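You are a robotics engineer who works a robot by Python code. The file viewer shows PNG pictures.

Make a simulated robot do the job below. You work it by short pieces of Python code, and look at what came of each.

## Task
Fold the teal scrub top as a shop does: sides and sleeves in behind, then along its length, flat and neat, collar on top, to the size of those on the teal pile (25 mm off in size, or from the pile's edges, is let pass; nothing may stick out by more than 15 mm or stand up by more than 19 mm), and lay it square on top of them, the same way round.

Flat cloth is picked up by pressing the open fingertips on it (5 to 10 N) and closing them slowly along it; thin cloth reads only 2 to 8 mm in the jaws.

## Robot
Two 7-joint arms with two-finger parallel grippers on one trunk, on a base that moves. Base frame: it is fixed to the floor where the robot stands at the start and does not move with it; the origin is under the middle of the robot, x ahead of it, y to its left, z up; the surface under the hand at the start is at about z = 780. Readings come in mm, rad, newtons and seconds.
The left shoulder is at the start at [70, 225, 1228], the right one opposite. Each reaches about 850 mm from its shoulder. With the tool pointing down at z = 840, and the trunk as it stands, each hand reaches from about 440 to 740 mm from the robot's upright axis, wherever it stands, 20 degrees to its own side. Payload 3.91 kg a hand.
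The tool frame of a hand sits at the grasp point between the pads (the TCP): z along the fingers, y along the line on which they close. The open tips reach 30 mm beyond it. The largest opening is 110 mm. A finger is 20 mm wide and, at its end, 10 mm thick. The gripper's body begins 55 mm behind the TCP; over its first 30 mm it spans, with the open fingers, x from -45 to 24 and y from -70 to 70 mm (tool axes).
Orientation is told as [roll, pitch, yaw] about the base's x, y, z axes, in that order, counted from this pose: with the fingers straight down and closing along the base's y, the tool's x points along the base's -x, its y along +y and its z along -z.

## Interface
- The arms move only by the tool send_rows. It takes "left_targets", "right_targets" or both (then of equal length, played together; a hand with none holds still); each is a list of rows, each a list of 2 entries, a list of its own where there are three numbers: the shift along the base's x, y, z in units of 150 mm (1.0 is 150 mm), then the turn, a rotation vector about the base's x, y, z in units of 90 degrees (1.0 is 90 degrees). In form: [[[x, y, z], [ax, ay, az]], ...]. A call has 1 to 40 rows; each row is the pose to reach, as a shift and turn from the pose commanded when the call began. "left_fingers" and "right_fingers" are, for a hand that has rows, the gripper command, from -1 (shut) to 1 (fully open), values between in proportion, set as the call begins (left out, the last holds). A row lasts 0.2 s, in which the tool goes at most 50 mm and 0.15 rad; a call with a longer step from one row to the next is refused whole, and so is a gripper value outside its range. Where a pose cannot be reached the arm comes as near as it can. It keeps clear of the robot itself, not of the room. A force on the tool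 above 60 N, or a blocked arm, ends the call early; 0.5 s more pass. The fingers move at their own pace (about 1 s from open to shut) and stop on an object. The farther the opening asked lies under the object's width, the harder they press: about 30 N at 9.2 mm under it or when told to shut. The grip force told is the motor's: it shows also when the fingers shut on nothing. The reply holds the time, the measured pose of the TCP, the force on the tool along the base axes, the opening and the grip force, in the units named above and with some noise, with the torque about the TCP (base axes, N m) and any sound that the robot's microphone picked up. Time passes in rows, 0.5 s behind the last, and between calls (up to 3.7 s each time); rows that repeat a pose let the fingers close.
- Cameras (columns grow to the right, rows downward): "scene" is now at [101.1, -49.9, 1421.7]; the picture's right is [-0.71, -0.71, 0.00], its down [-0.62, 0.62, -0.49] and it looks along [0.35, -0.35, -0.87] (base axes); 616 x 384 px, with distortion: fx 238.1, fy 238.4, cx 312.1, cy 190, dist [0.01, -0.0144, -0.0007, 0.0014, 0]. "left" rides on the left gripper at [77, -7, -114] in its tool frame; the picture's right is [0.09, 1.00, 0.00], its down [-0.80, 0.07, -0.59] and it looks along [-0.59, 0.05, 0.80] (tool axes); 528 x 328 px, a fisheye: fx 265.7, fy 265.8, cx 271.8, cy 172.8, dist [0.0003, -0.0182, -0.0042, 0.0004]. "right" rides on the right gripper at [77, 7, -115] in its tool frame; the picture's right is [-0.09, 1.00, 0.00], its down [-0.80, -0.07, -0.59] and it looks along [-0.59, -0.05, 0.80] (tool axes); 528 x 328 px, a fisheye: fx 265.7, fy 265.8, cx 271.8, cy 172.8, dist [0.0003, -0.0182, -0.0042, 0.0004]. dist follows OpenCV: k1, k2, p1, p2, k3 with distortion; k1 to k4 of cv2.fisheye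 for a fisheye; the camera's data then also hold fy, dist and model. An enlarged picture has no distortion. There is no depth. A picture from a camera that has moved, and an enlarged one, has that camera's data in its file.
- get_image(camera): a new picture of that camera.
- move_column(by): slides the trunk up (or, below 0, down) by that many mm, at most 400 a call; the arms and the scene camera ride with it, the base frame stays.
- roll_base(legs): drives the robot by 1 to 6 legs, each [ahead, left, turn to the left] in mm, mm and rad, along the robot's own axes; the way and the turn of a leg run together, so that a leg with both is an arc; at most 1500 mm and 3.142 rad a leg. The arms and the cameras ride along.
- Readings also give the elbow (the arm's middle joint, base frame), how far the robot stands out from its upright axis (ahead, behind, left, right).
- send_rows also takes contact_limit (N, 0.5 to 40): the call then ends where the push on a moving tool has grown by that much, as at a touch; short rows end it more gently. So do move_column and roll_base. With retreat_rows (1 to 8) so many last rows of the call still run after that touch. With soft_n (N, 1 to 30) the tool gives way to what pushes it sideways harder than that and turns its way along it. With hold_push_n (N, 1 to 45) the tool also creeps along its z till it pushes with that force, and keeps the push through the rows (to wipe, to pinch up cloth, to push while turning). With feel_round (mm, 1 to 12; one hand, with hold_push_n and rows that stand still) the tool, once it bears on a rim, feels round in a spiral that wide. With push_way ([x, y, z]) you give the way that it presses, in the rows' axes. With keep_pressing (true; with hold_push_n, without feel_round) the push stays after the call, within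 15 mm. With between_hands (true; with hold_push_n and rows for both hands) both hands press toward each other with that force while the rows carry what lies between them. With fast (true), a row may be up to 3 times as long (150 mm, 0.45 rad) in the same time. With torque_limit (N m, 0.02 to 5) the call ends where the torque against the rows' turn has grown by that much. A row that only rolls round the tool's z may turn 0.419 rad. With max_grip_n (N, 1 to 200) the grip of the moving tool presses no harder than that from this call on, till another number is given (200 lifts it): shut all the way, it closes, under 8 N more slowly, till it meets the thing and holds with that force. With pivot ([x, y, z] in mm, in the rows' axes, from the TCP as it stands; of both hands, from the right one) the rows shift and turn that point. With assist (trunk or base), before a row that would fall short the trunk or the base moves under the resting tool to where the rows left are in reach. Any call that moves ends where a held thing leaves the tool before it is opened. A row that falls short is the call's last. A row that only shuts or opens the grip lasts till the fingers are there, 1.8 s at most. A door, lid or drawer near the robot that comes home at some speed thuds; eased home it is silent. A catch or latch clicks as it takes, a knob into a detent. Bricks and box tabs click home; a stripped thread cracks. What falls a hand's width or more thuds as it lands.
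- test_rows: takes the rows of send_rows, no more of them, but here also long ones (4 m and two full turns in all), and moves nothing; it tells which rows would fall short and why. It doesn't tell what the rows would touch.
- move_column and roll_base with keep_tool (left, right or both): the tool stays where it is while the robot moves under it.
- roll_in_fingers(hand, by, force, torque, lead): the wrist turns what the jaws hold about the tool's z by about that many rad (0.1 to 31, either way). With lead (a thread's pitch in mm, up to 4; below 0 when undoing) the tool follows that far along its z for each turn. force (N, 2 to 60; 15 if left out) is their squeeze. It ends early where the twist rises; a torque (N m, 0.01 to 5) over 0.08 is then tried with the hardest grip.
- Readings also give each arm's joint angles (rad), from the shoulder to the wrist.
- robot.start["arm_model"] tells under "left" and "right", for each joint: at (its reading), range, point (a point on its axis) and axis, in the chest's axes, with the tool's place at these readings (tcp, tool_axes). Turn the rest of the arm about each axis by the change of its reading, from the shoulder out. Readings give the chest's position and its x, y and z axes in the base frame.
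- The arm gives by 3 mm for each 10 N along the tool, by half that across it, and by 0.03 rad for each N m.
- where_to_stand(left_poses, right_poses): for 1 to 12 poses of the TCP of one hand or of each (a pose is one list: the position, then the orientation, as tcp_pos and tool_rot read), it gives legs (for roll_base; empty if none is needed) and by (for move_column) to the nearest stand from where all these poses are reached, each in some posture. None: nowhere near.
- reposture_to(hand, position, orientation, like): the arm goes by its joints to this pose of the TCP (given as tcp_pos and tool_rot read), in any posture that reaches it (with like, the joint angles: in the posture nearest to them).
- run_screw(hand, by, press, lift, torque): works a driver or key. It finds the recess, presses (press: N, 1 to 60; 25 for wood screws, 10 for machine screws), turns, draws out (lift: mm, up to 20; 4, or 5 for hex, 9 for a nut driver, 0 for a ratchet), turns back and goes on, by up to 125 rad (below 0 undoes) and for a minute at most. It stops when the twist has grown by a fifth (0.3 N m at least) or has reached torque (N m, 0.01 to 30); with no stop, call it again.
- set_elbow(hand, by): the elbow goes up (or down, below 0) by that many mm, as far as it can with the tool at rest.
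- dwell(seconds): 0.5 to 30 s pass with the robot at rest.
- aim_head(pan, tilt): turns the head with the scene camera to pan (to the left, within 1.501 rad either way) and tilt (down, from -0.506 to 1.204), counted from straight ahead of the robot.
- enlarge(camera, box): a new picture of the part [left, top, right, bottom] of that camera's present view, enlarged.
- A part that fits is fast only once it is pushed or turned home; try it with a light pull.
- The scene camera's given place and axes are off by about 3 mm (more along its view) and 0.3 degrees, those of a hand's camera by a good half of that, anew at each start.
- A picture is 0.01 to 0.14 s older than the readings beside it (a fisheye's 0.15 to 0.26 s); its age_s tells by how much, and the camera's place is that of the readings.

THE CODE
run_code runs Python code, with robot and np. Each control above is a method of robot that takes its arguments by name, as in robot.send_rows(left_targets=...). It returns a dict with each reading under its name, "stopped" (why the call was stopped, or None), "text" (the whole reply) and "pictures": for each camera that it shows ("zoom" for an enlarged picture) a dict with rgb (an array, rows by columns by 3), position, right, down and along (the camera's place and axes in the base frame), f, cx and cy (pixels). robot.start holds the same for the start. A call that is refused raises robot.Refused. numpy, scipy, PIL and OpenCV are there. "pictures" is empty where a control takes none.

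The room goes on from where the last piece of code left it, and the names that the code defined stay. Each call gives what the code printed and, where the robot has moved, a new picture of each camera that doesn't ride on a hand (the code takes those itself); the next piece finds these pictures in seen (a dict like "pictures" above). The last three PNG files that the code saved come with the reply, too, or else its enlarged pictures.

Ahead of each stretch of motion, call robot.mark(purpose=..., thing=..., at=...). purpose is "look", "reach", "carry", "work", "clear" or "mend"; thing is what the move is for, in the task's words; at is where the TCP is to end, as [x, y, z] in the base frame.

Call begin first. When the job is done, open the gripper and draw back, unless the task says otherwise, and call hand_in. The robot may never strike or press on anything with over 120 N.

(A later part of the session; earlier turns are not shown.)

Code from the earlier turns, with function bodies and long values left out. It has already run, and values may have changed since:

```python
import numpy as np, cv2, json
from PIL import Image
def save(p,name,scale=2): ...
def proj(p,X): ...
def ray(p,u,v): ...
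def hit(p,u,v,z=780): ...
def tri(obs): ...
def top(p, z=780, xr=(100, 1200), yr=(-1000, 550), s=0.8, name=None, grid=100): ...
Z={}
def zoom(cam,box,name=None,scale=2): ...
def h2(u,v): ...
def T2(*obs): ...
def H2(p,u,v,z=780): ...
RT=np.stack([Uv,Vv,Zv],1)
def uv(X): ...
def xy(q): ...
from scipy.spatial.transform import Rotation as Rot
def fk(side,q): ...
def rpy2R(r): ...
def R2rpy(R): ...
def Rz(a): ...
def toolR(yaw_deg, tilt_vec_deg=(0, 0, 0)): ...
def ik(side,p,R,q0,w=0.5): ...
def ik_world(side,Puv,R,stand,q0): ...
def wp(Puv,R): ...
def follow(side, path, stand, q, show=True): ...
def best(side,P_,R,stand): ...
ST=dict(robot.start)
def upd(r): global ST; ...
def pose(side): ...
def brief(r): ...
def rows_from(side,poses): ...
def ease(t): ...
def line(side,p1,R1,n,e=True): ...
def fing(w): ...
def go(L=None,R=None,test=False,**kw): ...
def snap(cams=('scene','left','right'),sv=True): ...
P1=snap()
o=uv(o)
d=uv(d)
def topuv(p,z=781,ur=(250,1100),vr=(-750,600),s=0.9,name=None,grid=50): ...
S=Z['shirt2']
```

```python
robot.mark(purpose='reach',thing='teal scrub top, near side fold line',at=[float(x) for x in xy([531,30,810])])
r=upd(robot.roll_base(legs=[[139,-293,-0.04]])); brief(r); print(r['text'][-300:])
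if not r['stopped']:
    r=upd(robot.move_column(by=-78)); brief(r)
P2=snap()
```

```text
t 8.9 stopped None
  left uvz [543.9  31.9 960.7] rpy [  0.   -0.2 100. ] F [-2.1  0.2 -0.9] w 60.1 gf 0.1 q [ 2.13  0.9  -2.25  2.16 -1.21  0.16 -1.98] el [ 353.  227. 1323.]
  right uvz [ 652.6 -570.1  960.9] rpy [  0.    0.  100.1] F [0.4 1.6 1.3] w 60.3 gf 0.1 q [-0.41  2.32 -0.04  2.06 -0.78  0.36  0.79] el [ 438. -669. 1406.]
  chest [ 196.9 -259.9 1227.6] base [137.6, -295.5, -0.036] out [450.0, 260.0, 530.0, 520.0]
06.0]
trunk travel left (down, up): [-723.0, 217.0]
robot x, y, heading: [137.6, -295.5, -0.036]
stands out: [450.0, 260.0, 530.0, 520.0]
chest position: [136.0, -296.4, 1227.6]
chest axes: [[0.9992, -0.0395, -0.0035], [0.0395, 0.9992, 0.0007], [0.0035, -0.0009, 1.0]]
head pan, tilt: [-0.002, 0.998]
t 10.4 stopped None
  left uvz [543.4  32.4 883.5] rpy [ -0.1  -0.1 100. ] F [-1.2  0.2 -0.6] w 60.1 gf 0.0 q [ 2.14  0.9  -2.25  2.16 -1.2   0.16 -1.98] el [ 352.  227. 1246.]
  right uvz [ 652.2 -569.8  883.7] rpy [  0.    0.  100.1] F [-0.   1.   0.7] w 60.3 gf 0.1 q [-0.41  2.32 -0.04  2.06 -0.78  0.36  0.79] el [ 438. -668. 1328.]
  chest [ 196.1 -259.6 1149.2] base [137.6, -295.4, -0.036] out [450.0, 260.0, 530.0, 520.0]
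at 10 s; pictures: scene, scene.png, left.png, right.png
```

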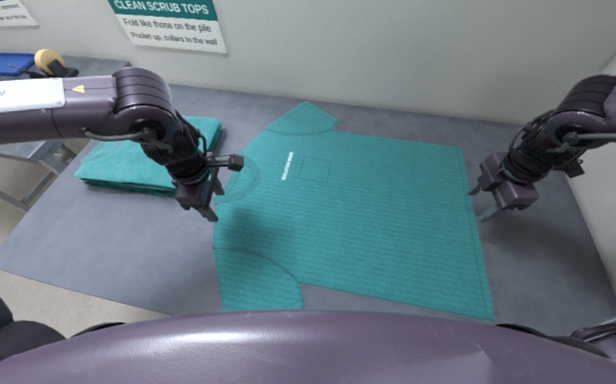

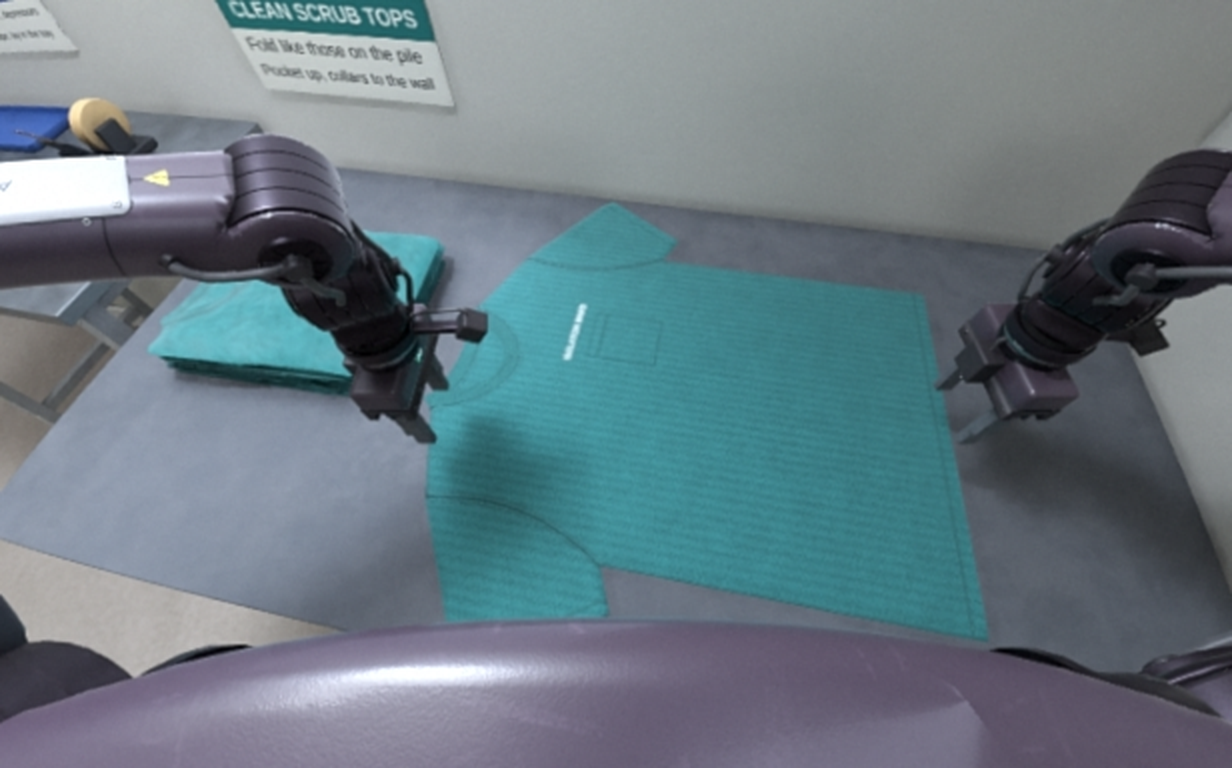

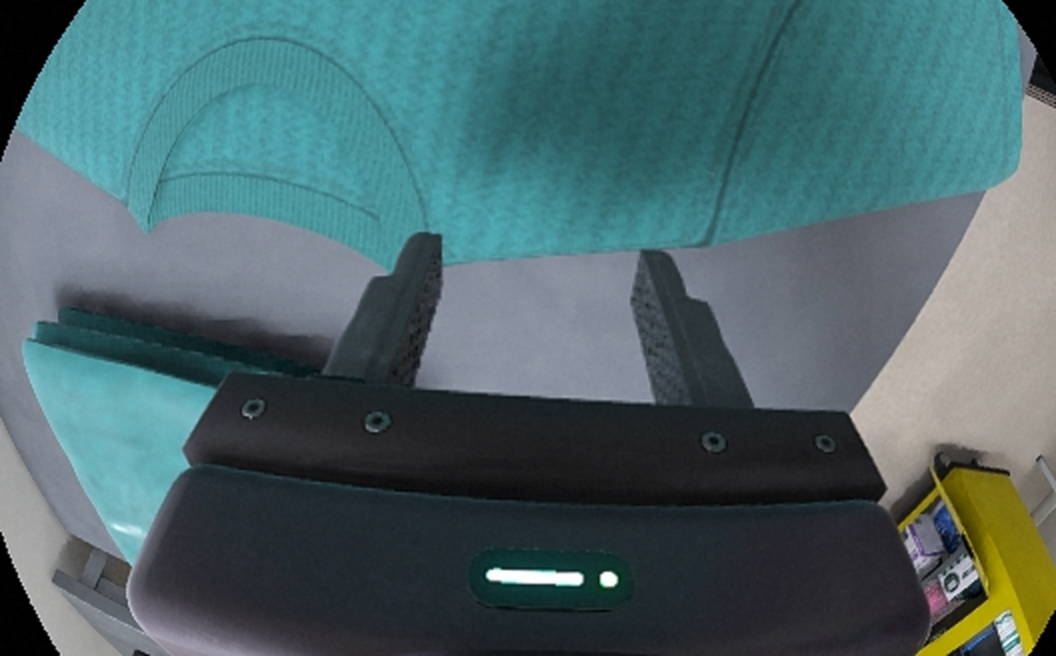

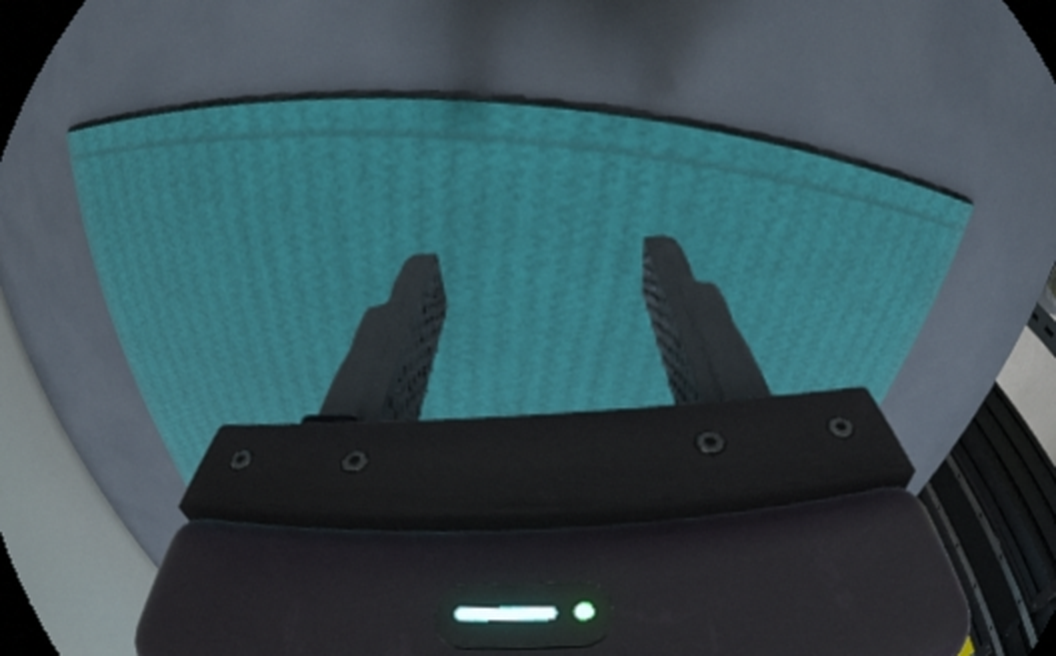

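```python
for n,(a,b) in dict(hem_far=(68,132),hem_near=(973,205),hem_mid=(500,102),hem2=(750,138)).items(): print('R',n,uv(H2(P2['right'],a,b,782)))
for n,(a,b) in dict(tipf=(148,234),neckf=(127,202),neck_bottom=(265,37),shoulder=(708,246),edge=(550,257)).items(): print('L',n,uv(H2(P2['left'],a,b,782)))
for n,(a,b) in dict(hem_far=(923,294),hem_near=(990,640),pit_near=(600,565),pit_far=(668,261),sh_near=(427,495),sh_far=(530,259)).items(): print('S',n,uv(H2(P2['scene'],a,b,782)))
zoom('right',[400,50,500,130],'z1.png');
topuv(P2['left'],782,(300,950),(-100,200),1.6,'z2.png');
topuv(P2['right'],782,(350,1000),(-700,-400),1.6,'z3.png');
```

```text
R hem_far [ 917.69 -609.92  782.  ]
R hem_near [ 421.07 -603.46  782.  ]
R hem_mid [ 673.24 -606.93  782.  ]
R hem2 [ 567.26 -605.46  782.  ]
L tipf [747.69  95.96 782.  ]
L neckf [762.06  78.4  782.  ]
L neck_bottom [676.25 -12.36 782.  ]
L shoulder [463.3   37.86 782.  ]
L edge [531.97  63.81 782.  ]
S hem_far [ 912.96 -610.77  782.  ]
S hem_near [ 420.54 -606.15  782.  ]
S pit_near [ 422.23 -190.44  782.  ]
S pit_far [ 916.12 -203.9   782.  ]
S sh_near [464.37  33.97 782.  ]
S sh_far [880.14  24.97 782.  ]
at 10 s; pictures: z1.png, z2.png, z3.png
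```

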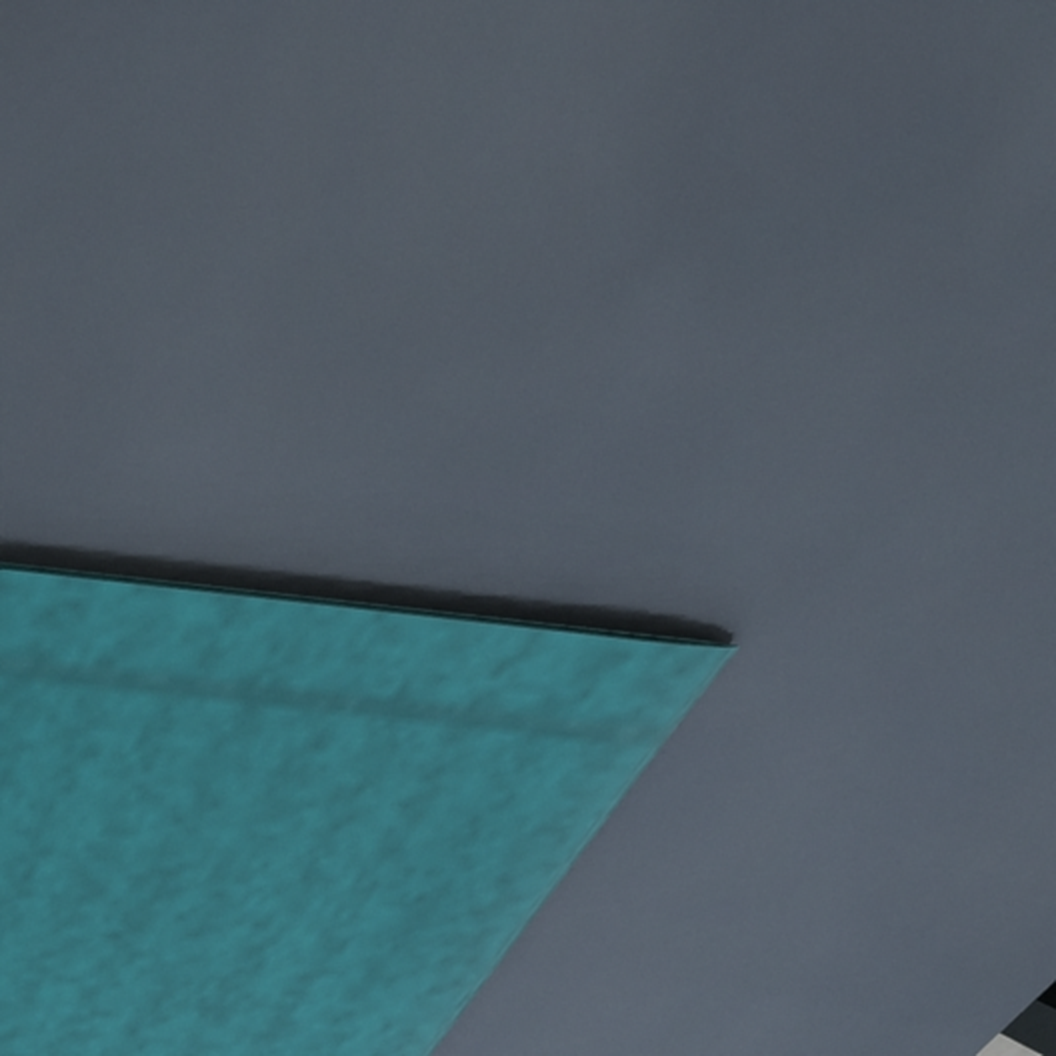

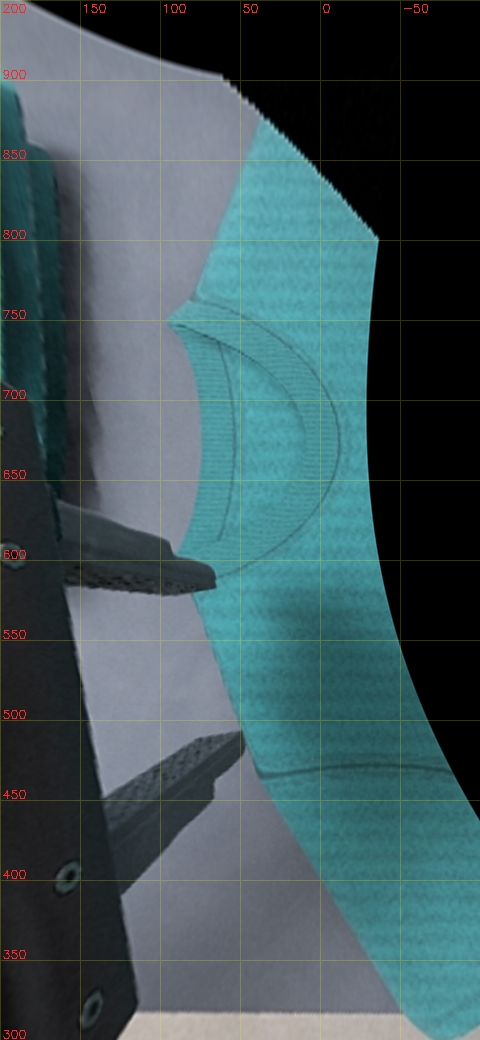

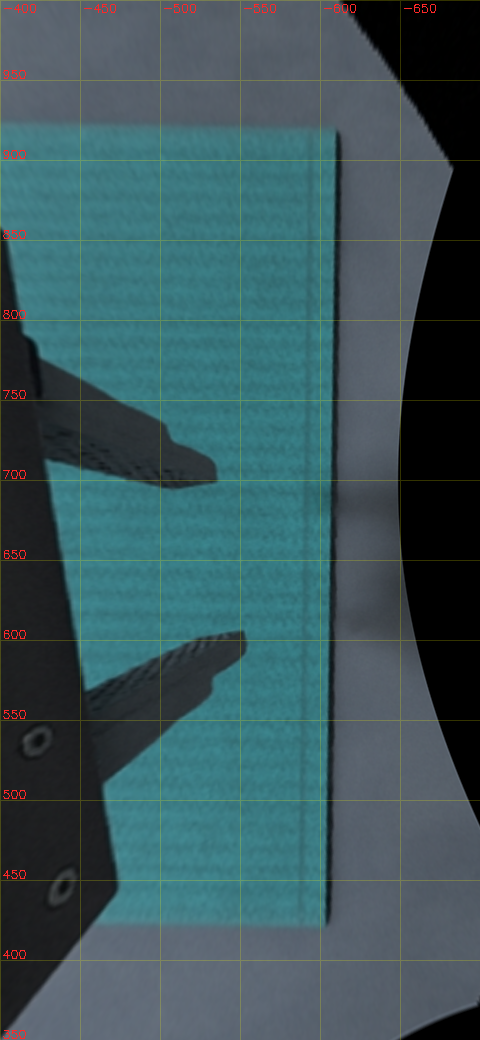

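```python
def spline(side,keys,n,e=True):
    # keys: list of (uvz, R) via points; smooth curve from the present pose, eased along its length
    from scipy.interpolate import PchipInterpolator
    from scipy.spatial.transform import Slerp
    p0,Ra=pose(side); pts=np.array([p0]+[xy(k[0]) for k in keys]); Rs=[Ra]+[k[1] for k in keys]
    d=np.r_[0,np.cumsum(np.maximum(np.linalg.norm(np.diff(pts,axis=0),axis=1),1e-3))]; d/=d[-1]
    f=PchipInterpolator(d,pts@RT); sl=Slerp(d,Rot.from_matrix(np.array(Rs)))
    ts=np.arange(1,n+1)/n; ts=np.clip(ease(ts) if e else ts,0,1)
    return [(xy(f(t)),sl(t).as_matrix()) for t in ts]
Rf=toolR(89.6)
L=spline('left',[([535,33,835],Rf),([534,33,815],Rf)],7); Rr=spline('right',[([540,-582,838],Rf),([531.5,-583,815],Rf)],7)
r=go(L,Rr)
def still(n): return [[[0,0,0],[0,0,0]]]*n
r=upd(robot.send_rows(left_targets=still(5),right_targets=still(5),hold_push_n=7)); brief(r); print(r['text'])
P3=snap(('left','right'))
```

```text
t 12.2 stopped None
  left uvz [534.3  32.8 814.6] rpy [ 0.3 -0.2 89.6] F [ 0.4 -1.5 -2.6] w 60.1 gf 0.1 q [ 1.9   0.91 -2.23  2.1  -1.14 -0.02 -2.2 ] el [ 368.  231. 1202.]
  right uvz [ 531.5 -583.1  814.1] rpy [ 0.  -0.2 89.4] F [1.5 1.4 2.6] w 60.3 gf 0.1 q [-0.2   2.14 -0.46  2.35 -0.7  -0.01  0.88] el [ 395. -713. 1297.]
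  chest [ 196.  -259.8 1149.6] base [137.7, -295.5, -0.036] out [450.0, 260.0, 530.0, 560.0]
t 13.4 stopped None
  left uvz [534.4  32.7 812.1] rpy [ 0.1 -0.2 89.6] F [-1.7  1.9  5.9] w 60.1 gf 0.0 q [ 1.89  0.91 -2.23  2.1  -1.13 -0.03 -2.21] el [ 369.  231. 1201.]
  right uvz [ 531.2 -583.1  812.6] rpy [-0.1 -0.3 89.4] F [0.3 1.4 5.5] w 60.3 gf 0.0 q [-0.21  2.13 -0.46  2.34 -0.7  -0.01  0.88] el [ 396. -715. 1295.]
  chest [ 194.6 -259.9 1149.7] base [137.6, -295.5, -0.036] out [450.0, 260.0, 530.0, 560.0]
clock: 13.4
left_tcp_pos: [528.8, -83.7, 812.1]
left_tool_rot: [0.002, -0.003, 1.346]
left_contact_force: [-1.3, 2.2, 5.9]
left_mean force: [-1.05, 1.4, 6.47]
left_wrist_torque: [-0.07, -0.25, 0.05]
left_grip_width: 60.1
left_finger_force: 0.0
left_joint angles: [1.892, 0.906, -2.229, 2.098, -1.131, -0.026, -2.206]
left_elbow: [410.0, 146.0, 1201.0]
right_tcp_pos: [392.4, -684.2, 812.6]
right_tool_rot: [-0.002, -0.005, 1.342]
right_contact_force: [0.6, 1.3, 5.5]
right_mean force: [0.81, 0.68, 4.22]
right_wrist_torque: [-0.08, 0.34, 0.0]
right_grip_width: 60.3
right_finger_force: 0.0
right_joint angles: [-0.209, 2.131, -0.459, 2.34, -0.703, -0.01, 0.876]
right_elbow: [232.0, -784.0, 1295.0]
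left joints allow a turn about the tool's z of: [0.873, -5.236]
right joints allow a turn about the tool's z of: [2.094, -4.014]
trunk travel left (down, up): [-645.0, 295.0]
robot x, y, heading: [137.6, -295.5, -0.036]
stands out: [450.0, 260.0, 530.0, 560.0]
chest position: [133.7, -295.8, 1149.7]
chest axes: [[0.9992, -0.0393, -0.0017], [0.0393, 0.9992, 0.0003], [0.0017, -0.0004, 1.0]]
head pan, tilt: [-0.002, 0.998]
at 13 s; pictures: scene, left.png, right.png
```

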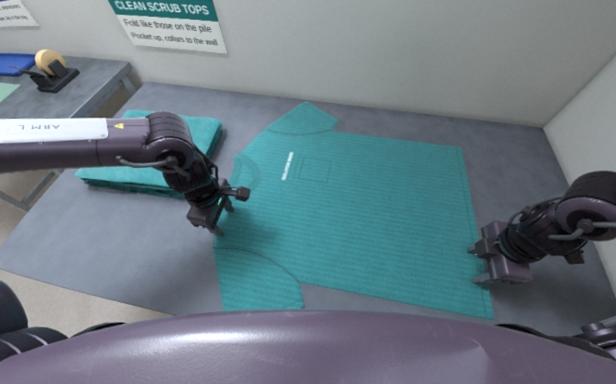

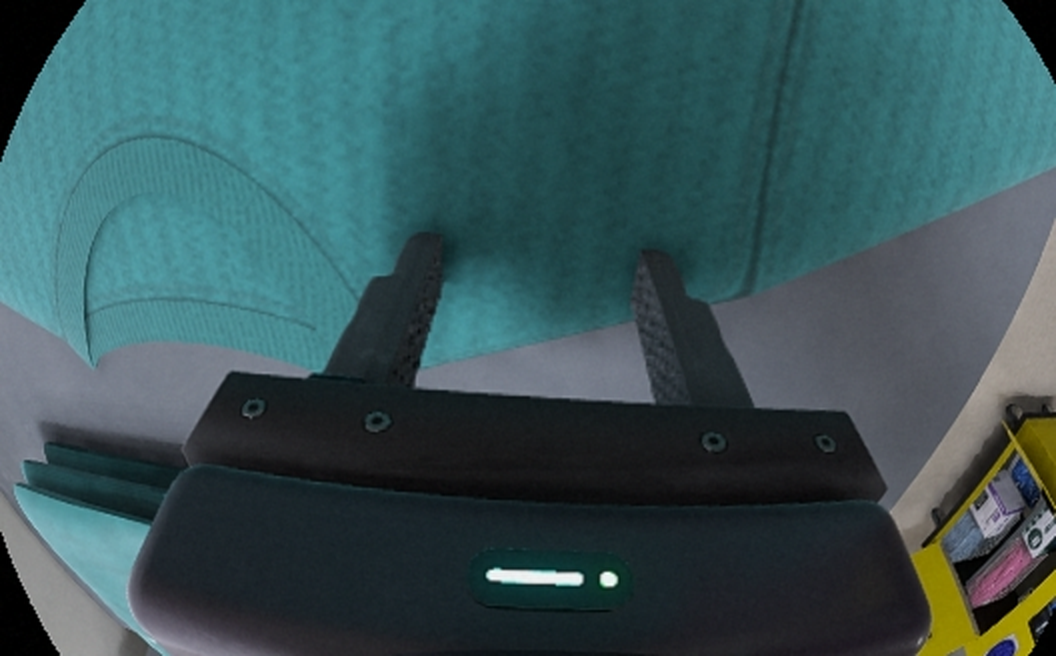

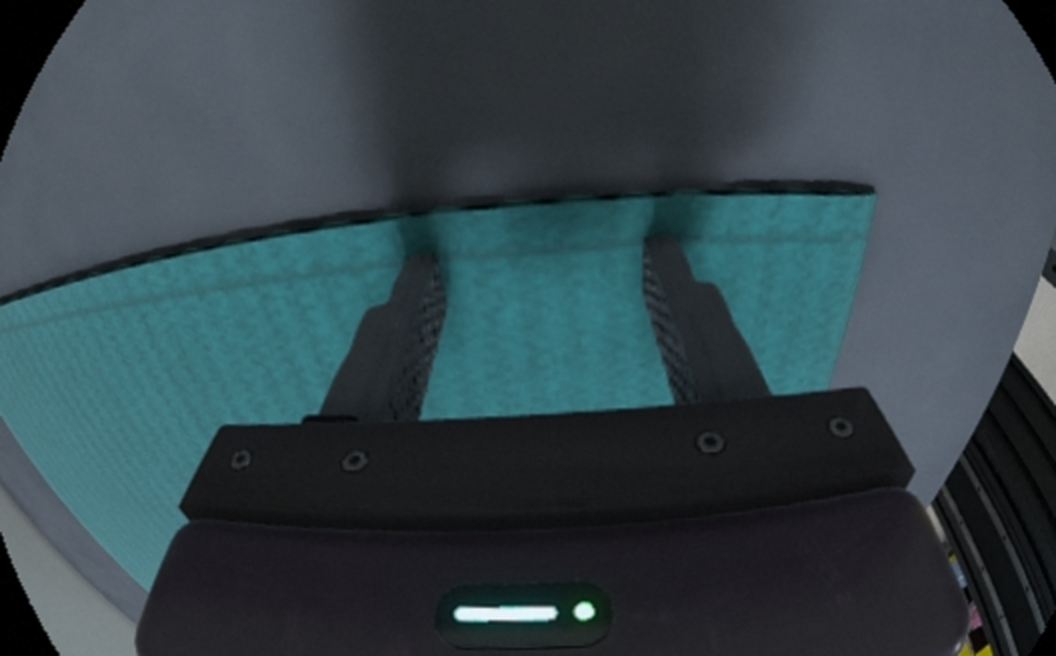

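```python
robot.mark(purpose='work',thing='teal scrub top: pinch the near fold line',at=[float(x) for x in xy([534,33,812])])
r=upd(robot.send_rows(left_targets=still(3),right_targets=still(3),hold_push_n=8,left_fingers=fing(32),right_fingers=fing(32))); brief(r)
P3=snap(('left','right'))
```

```text
t 15.2 stopped None
  left uvz [534.9  33.  812. ] rpy [-0.3  0.1 89.6] F [-1.   0.9  7.8] w 31.5 gf 0.8 q [ 1.89  0.92 -2.23  2.1  -1.12 -0.03 -2.22] el [ 367.  232. 1200.]
  right uvz [ 531.9 -582.9  812.4] rpy [-0.2 -0.1 89.5] F [1.1 1.8 8.3] w 31.1 gf 0.5 q [-0.22  2.13 -0.45  2.34 -0.71 -0.01  0.88] el [ 396. -715. 1294.]
  chest [ 194.6 -259.9 1149.7] base [137.6, -295.5, -0.036] out [450.0, 260.0, 530.0, 560.0]
at 15 s; pictures: scene, left.png, right.png
```

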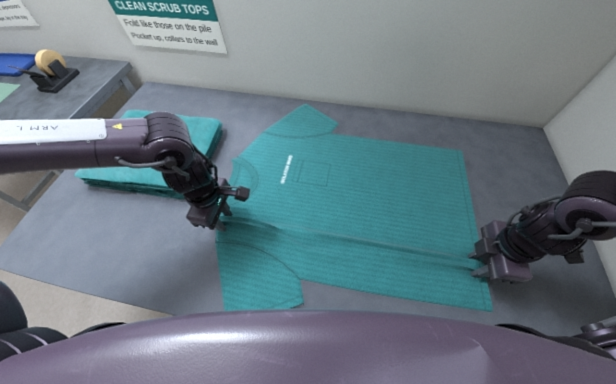

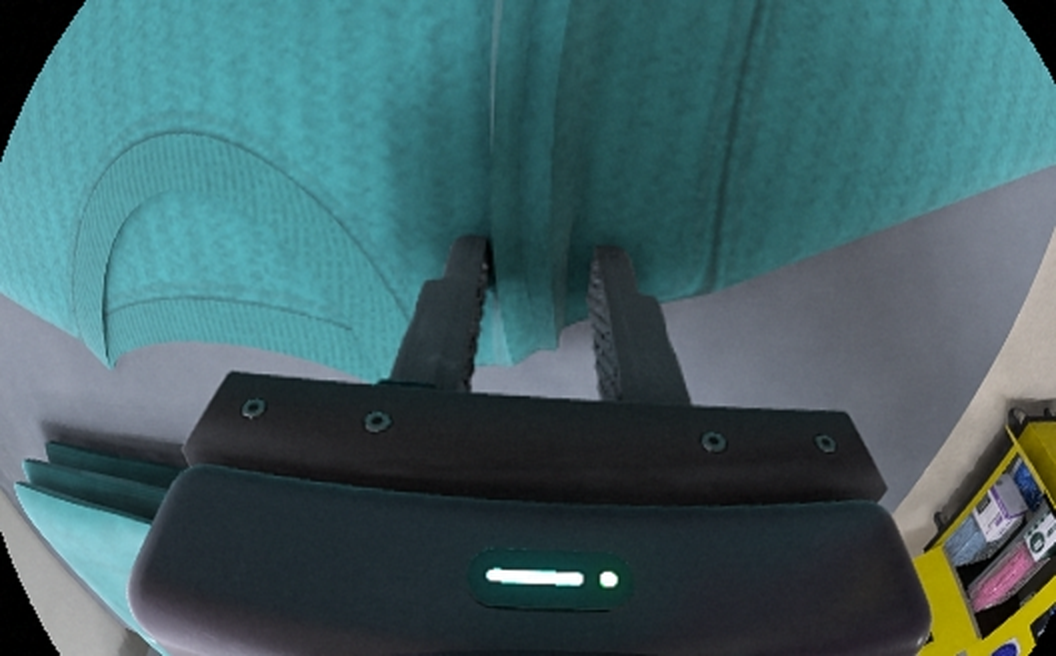

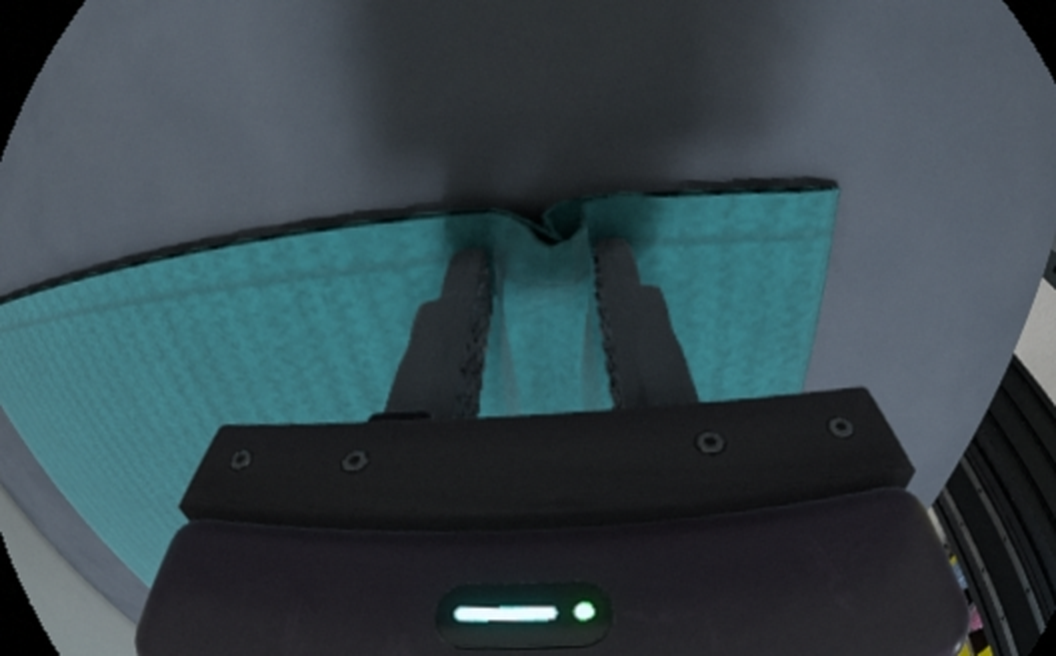

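```python
r=upd(robot.send_rows(left_targets=still(4),right_targets=still(4),hold_push_n=8,left_fingers=-1,right_fingers=-1)); brief(r)
P3=snap(('left','right'))
zoom('scene',[180,90,540,320],'z1.png');
```

```text
t 21.1 stopped None
  left uvz [535.   32.7 812. ] rpy [-0.4 -0.  89.6] F [-0.2 -0.9  7.8] w 6.4 gf 8.9 q [ 1.89  0.92 -2.22  2.1  -1.13 -0.04 -2.21] el [ 367.  232. 1199.]
  right uvz [ 531.8 -582.9  812.5] rpy [-0.3 -0.3 89.6] F [-1.2  1.7  8.3] w 4.3 gf 30.0 q [-0.21  2.13 -0.46  2.34 -0.7  -0.01  0.87] el [ 395. -715. 1294.]
  chest [ 194.6 -259.9 1149.7] base [137.6, -295.5, -0.036] out [450.0, 260.0, 530.0, 560.0]
at 21 s; pictures: scene, left.png, right.png, z1.png
```

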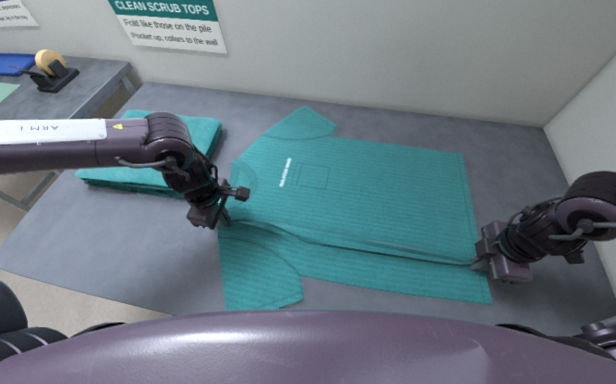

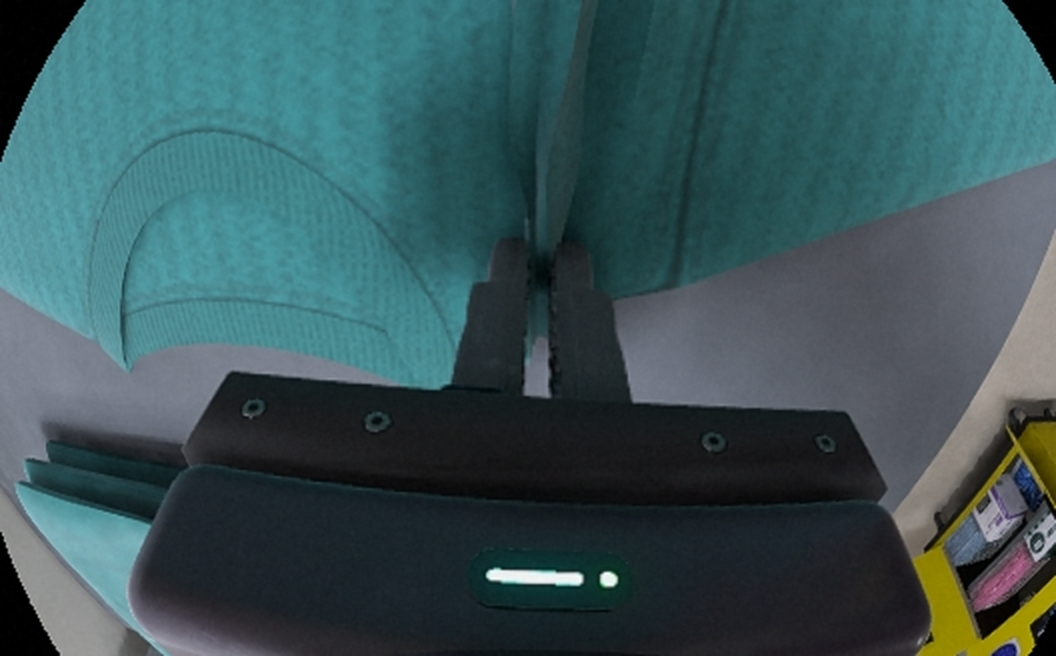

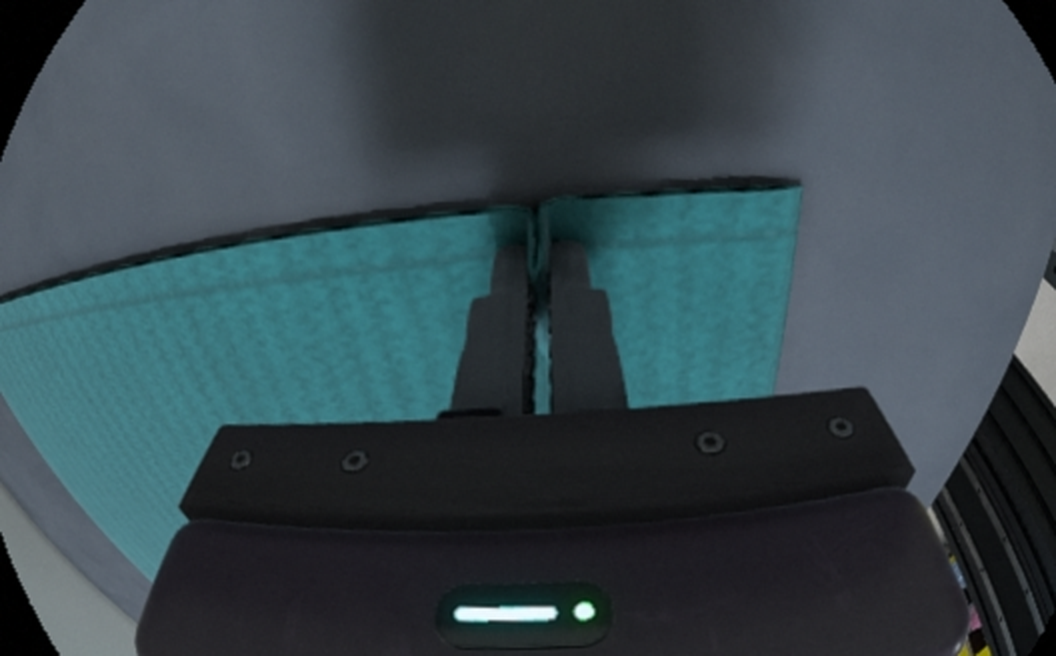

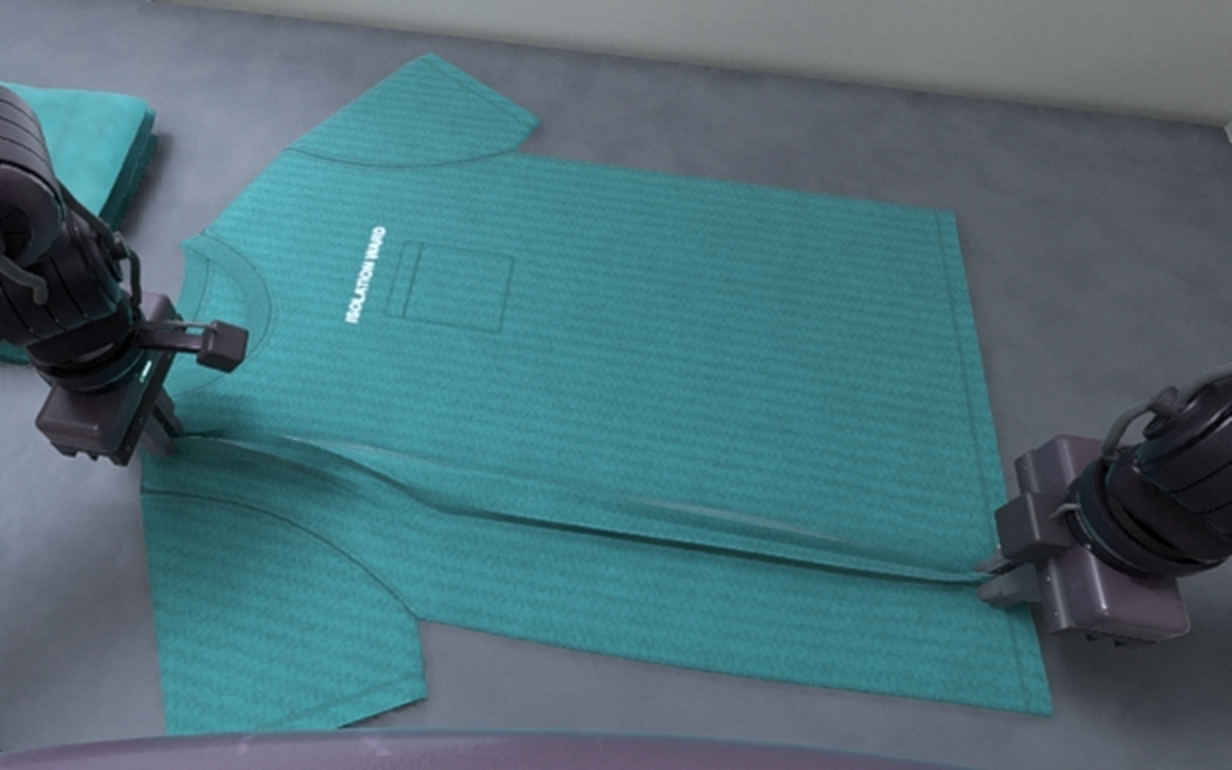

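```python
robot.mark(purpose='work',thing='teal scrub top: fold the near side and sleeve in behind',at=[float(x) for x in xy([750,34,1052])])
def both(keys,n,vL,vR,dL=0,dR=0,yaw=89.6,e=True):
    L=spline('left',[([u+dL,vL,z],toolR(yaw,(0,t,0))) for u,z,t in keys],n,e)
    R=spline('right',[([u+dR,vR,z],toolR(yaw,(0,t,0))) for u,z,t in keys],n,e)
    return L,R
L,Rr=both([(545,850,0),(640,960,0),(750,1052,0)],16,34.5,-584.5,1.3,-1.3)
r=go(L,Rr,test=True)
if 'every row' in r['text']:
    r=go(L,Rr)
P4=snap(('left','right'))
zoom('scene',[120,20,600,320],'z1.png');
```

```text
every row is in reach
t 25.3 stopped None
  left uvz [ 751.3   34.4 1047.1] rpy [ 0.6  0.  89.6] F [-1.5 -1.4 -1.6] w 6.2 gf 8.9 q [ 2.26  0.22 -2.42  1.13 -1.29  0.87 -2.59] el [ 447.   69. 1325.]
  right uvz [ 749.3 -584.5 1049.8] rpy [ 0.2  0.2 89.6] F [-0.1  1.3 -0.7] w 4.2 gf 30.2 q [-0.43  2.45  0.26  1.57 -1.21  0.78  0.65] el [ 448. -632. 1355.]
  chest [ 198.1 -260.1 1149.3] base [137.6, -295.5, -0.036] out [660.0, 260.0, 360.0, 520.0]
at 26 s; pictures: scene, left.png, right.png, z1.png
```

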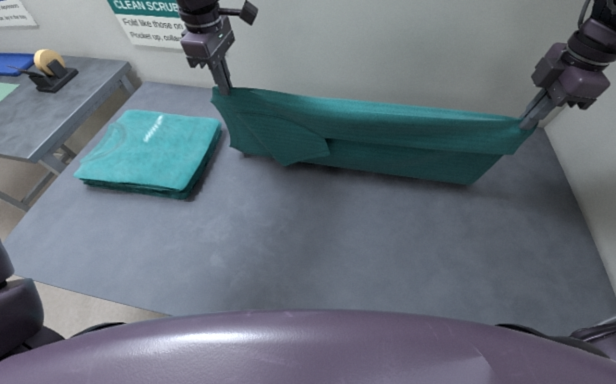

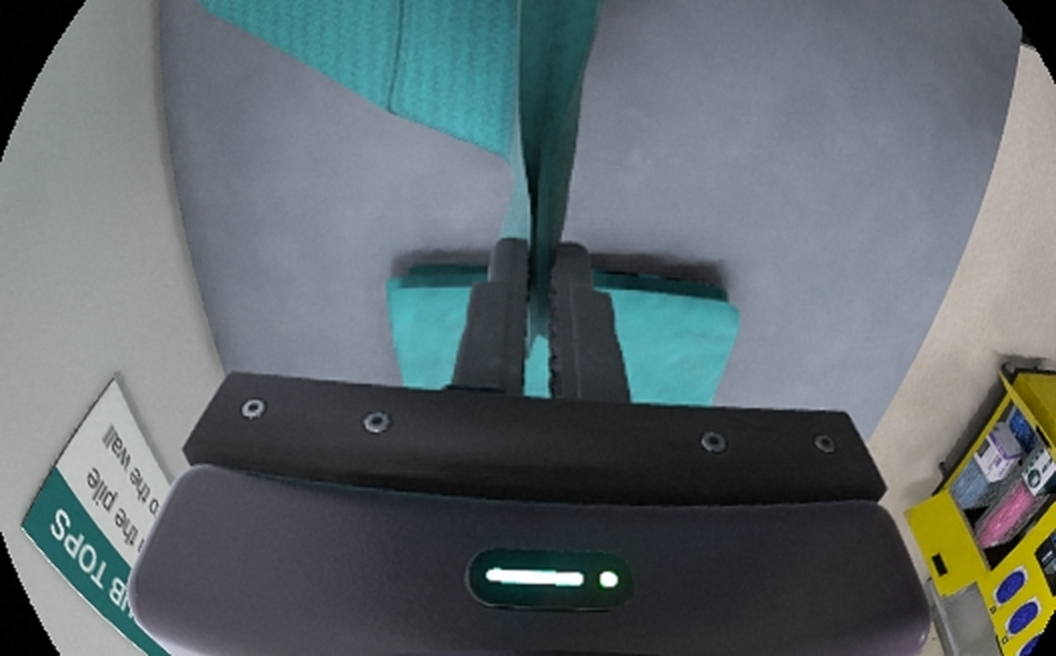

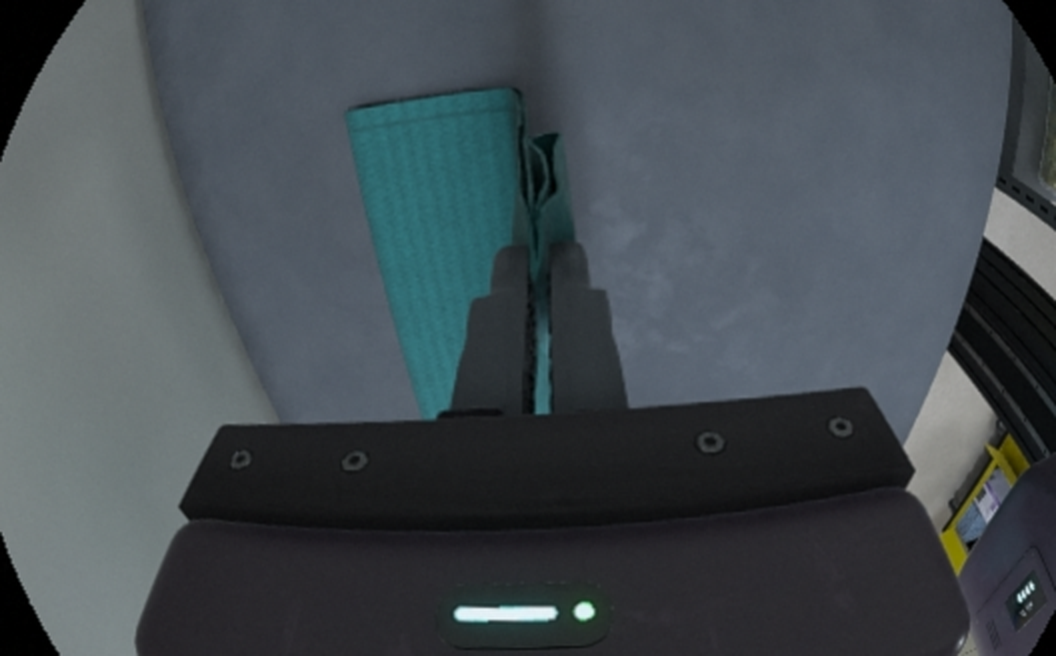

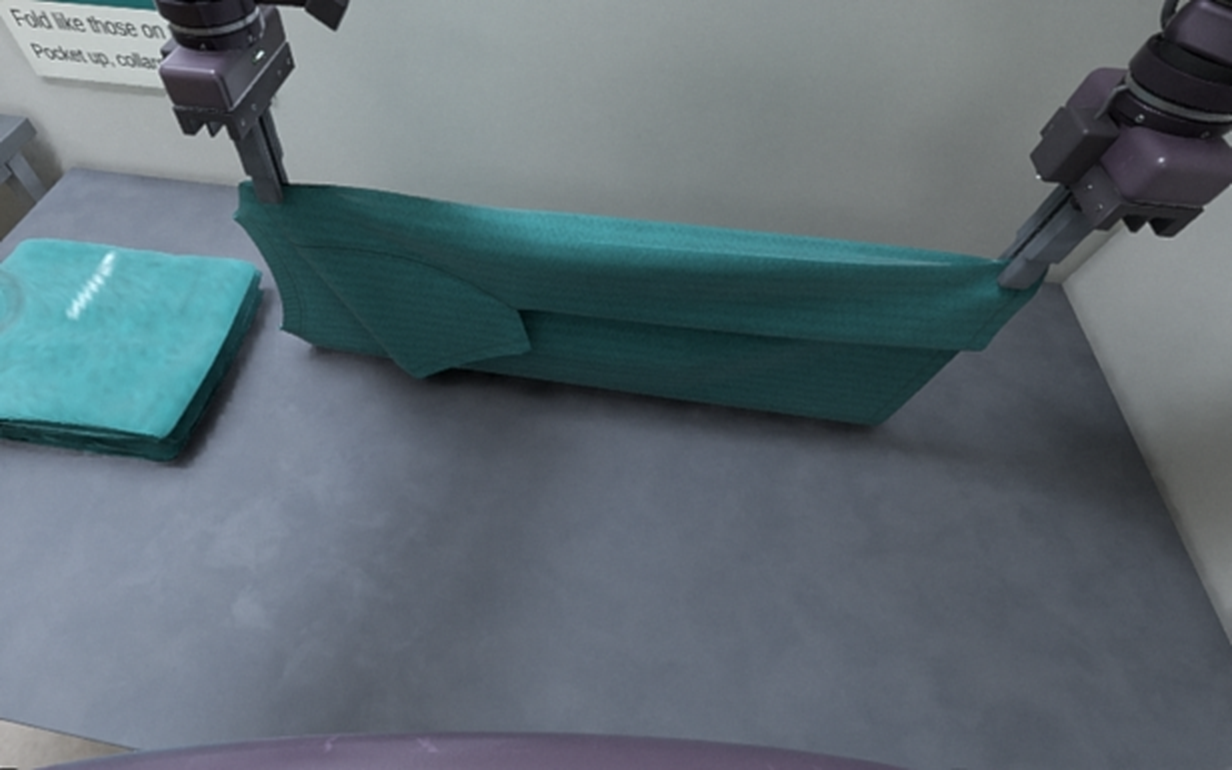

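```python
p=zoom('scene',[220,100,360,190],'z1.png')
q=zoom('right',[220,30,320,130],'z2.png')
s=zoom('left',[200,0,340,140],'z3.png')
topuv(P4['right'],782,(650,1000),(-700,-400),1.6,None);
print(uv(H2(P4['right'],346,110,782)),uv(H2(P4['right'],515,88,782)),uv(H2(P4['left'],392,114,782)),uv(H2(P4['left'],505,157,782)))
```

```text
[ 892.28 -610.5   782.  ] [ 766.44 -606.46  782.  ] [857.78  38.85 782.  ] [773.83  69.62 782.  ]
at 26 s; pictures: z1.png, z2.png, z3.png
```

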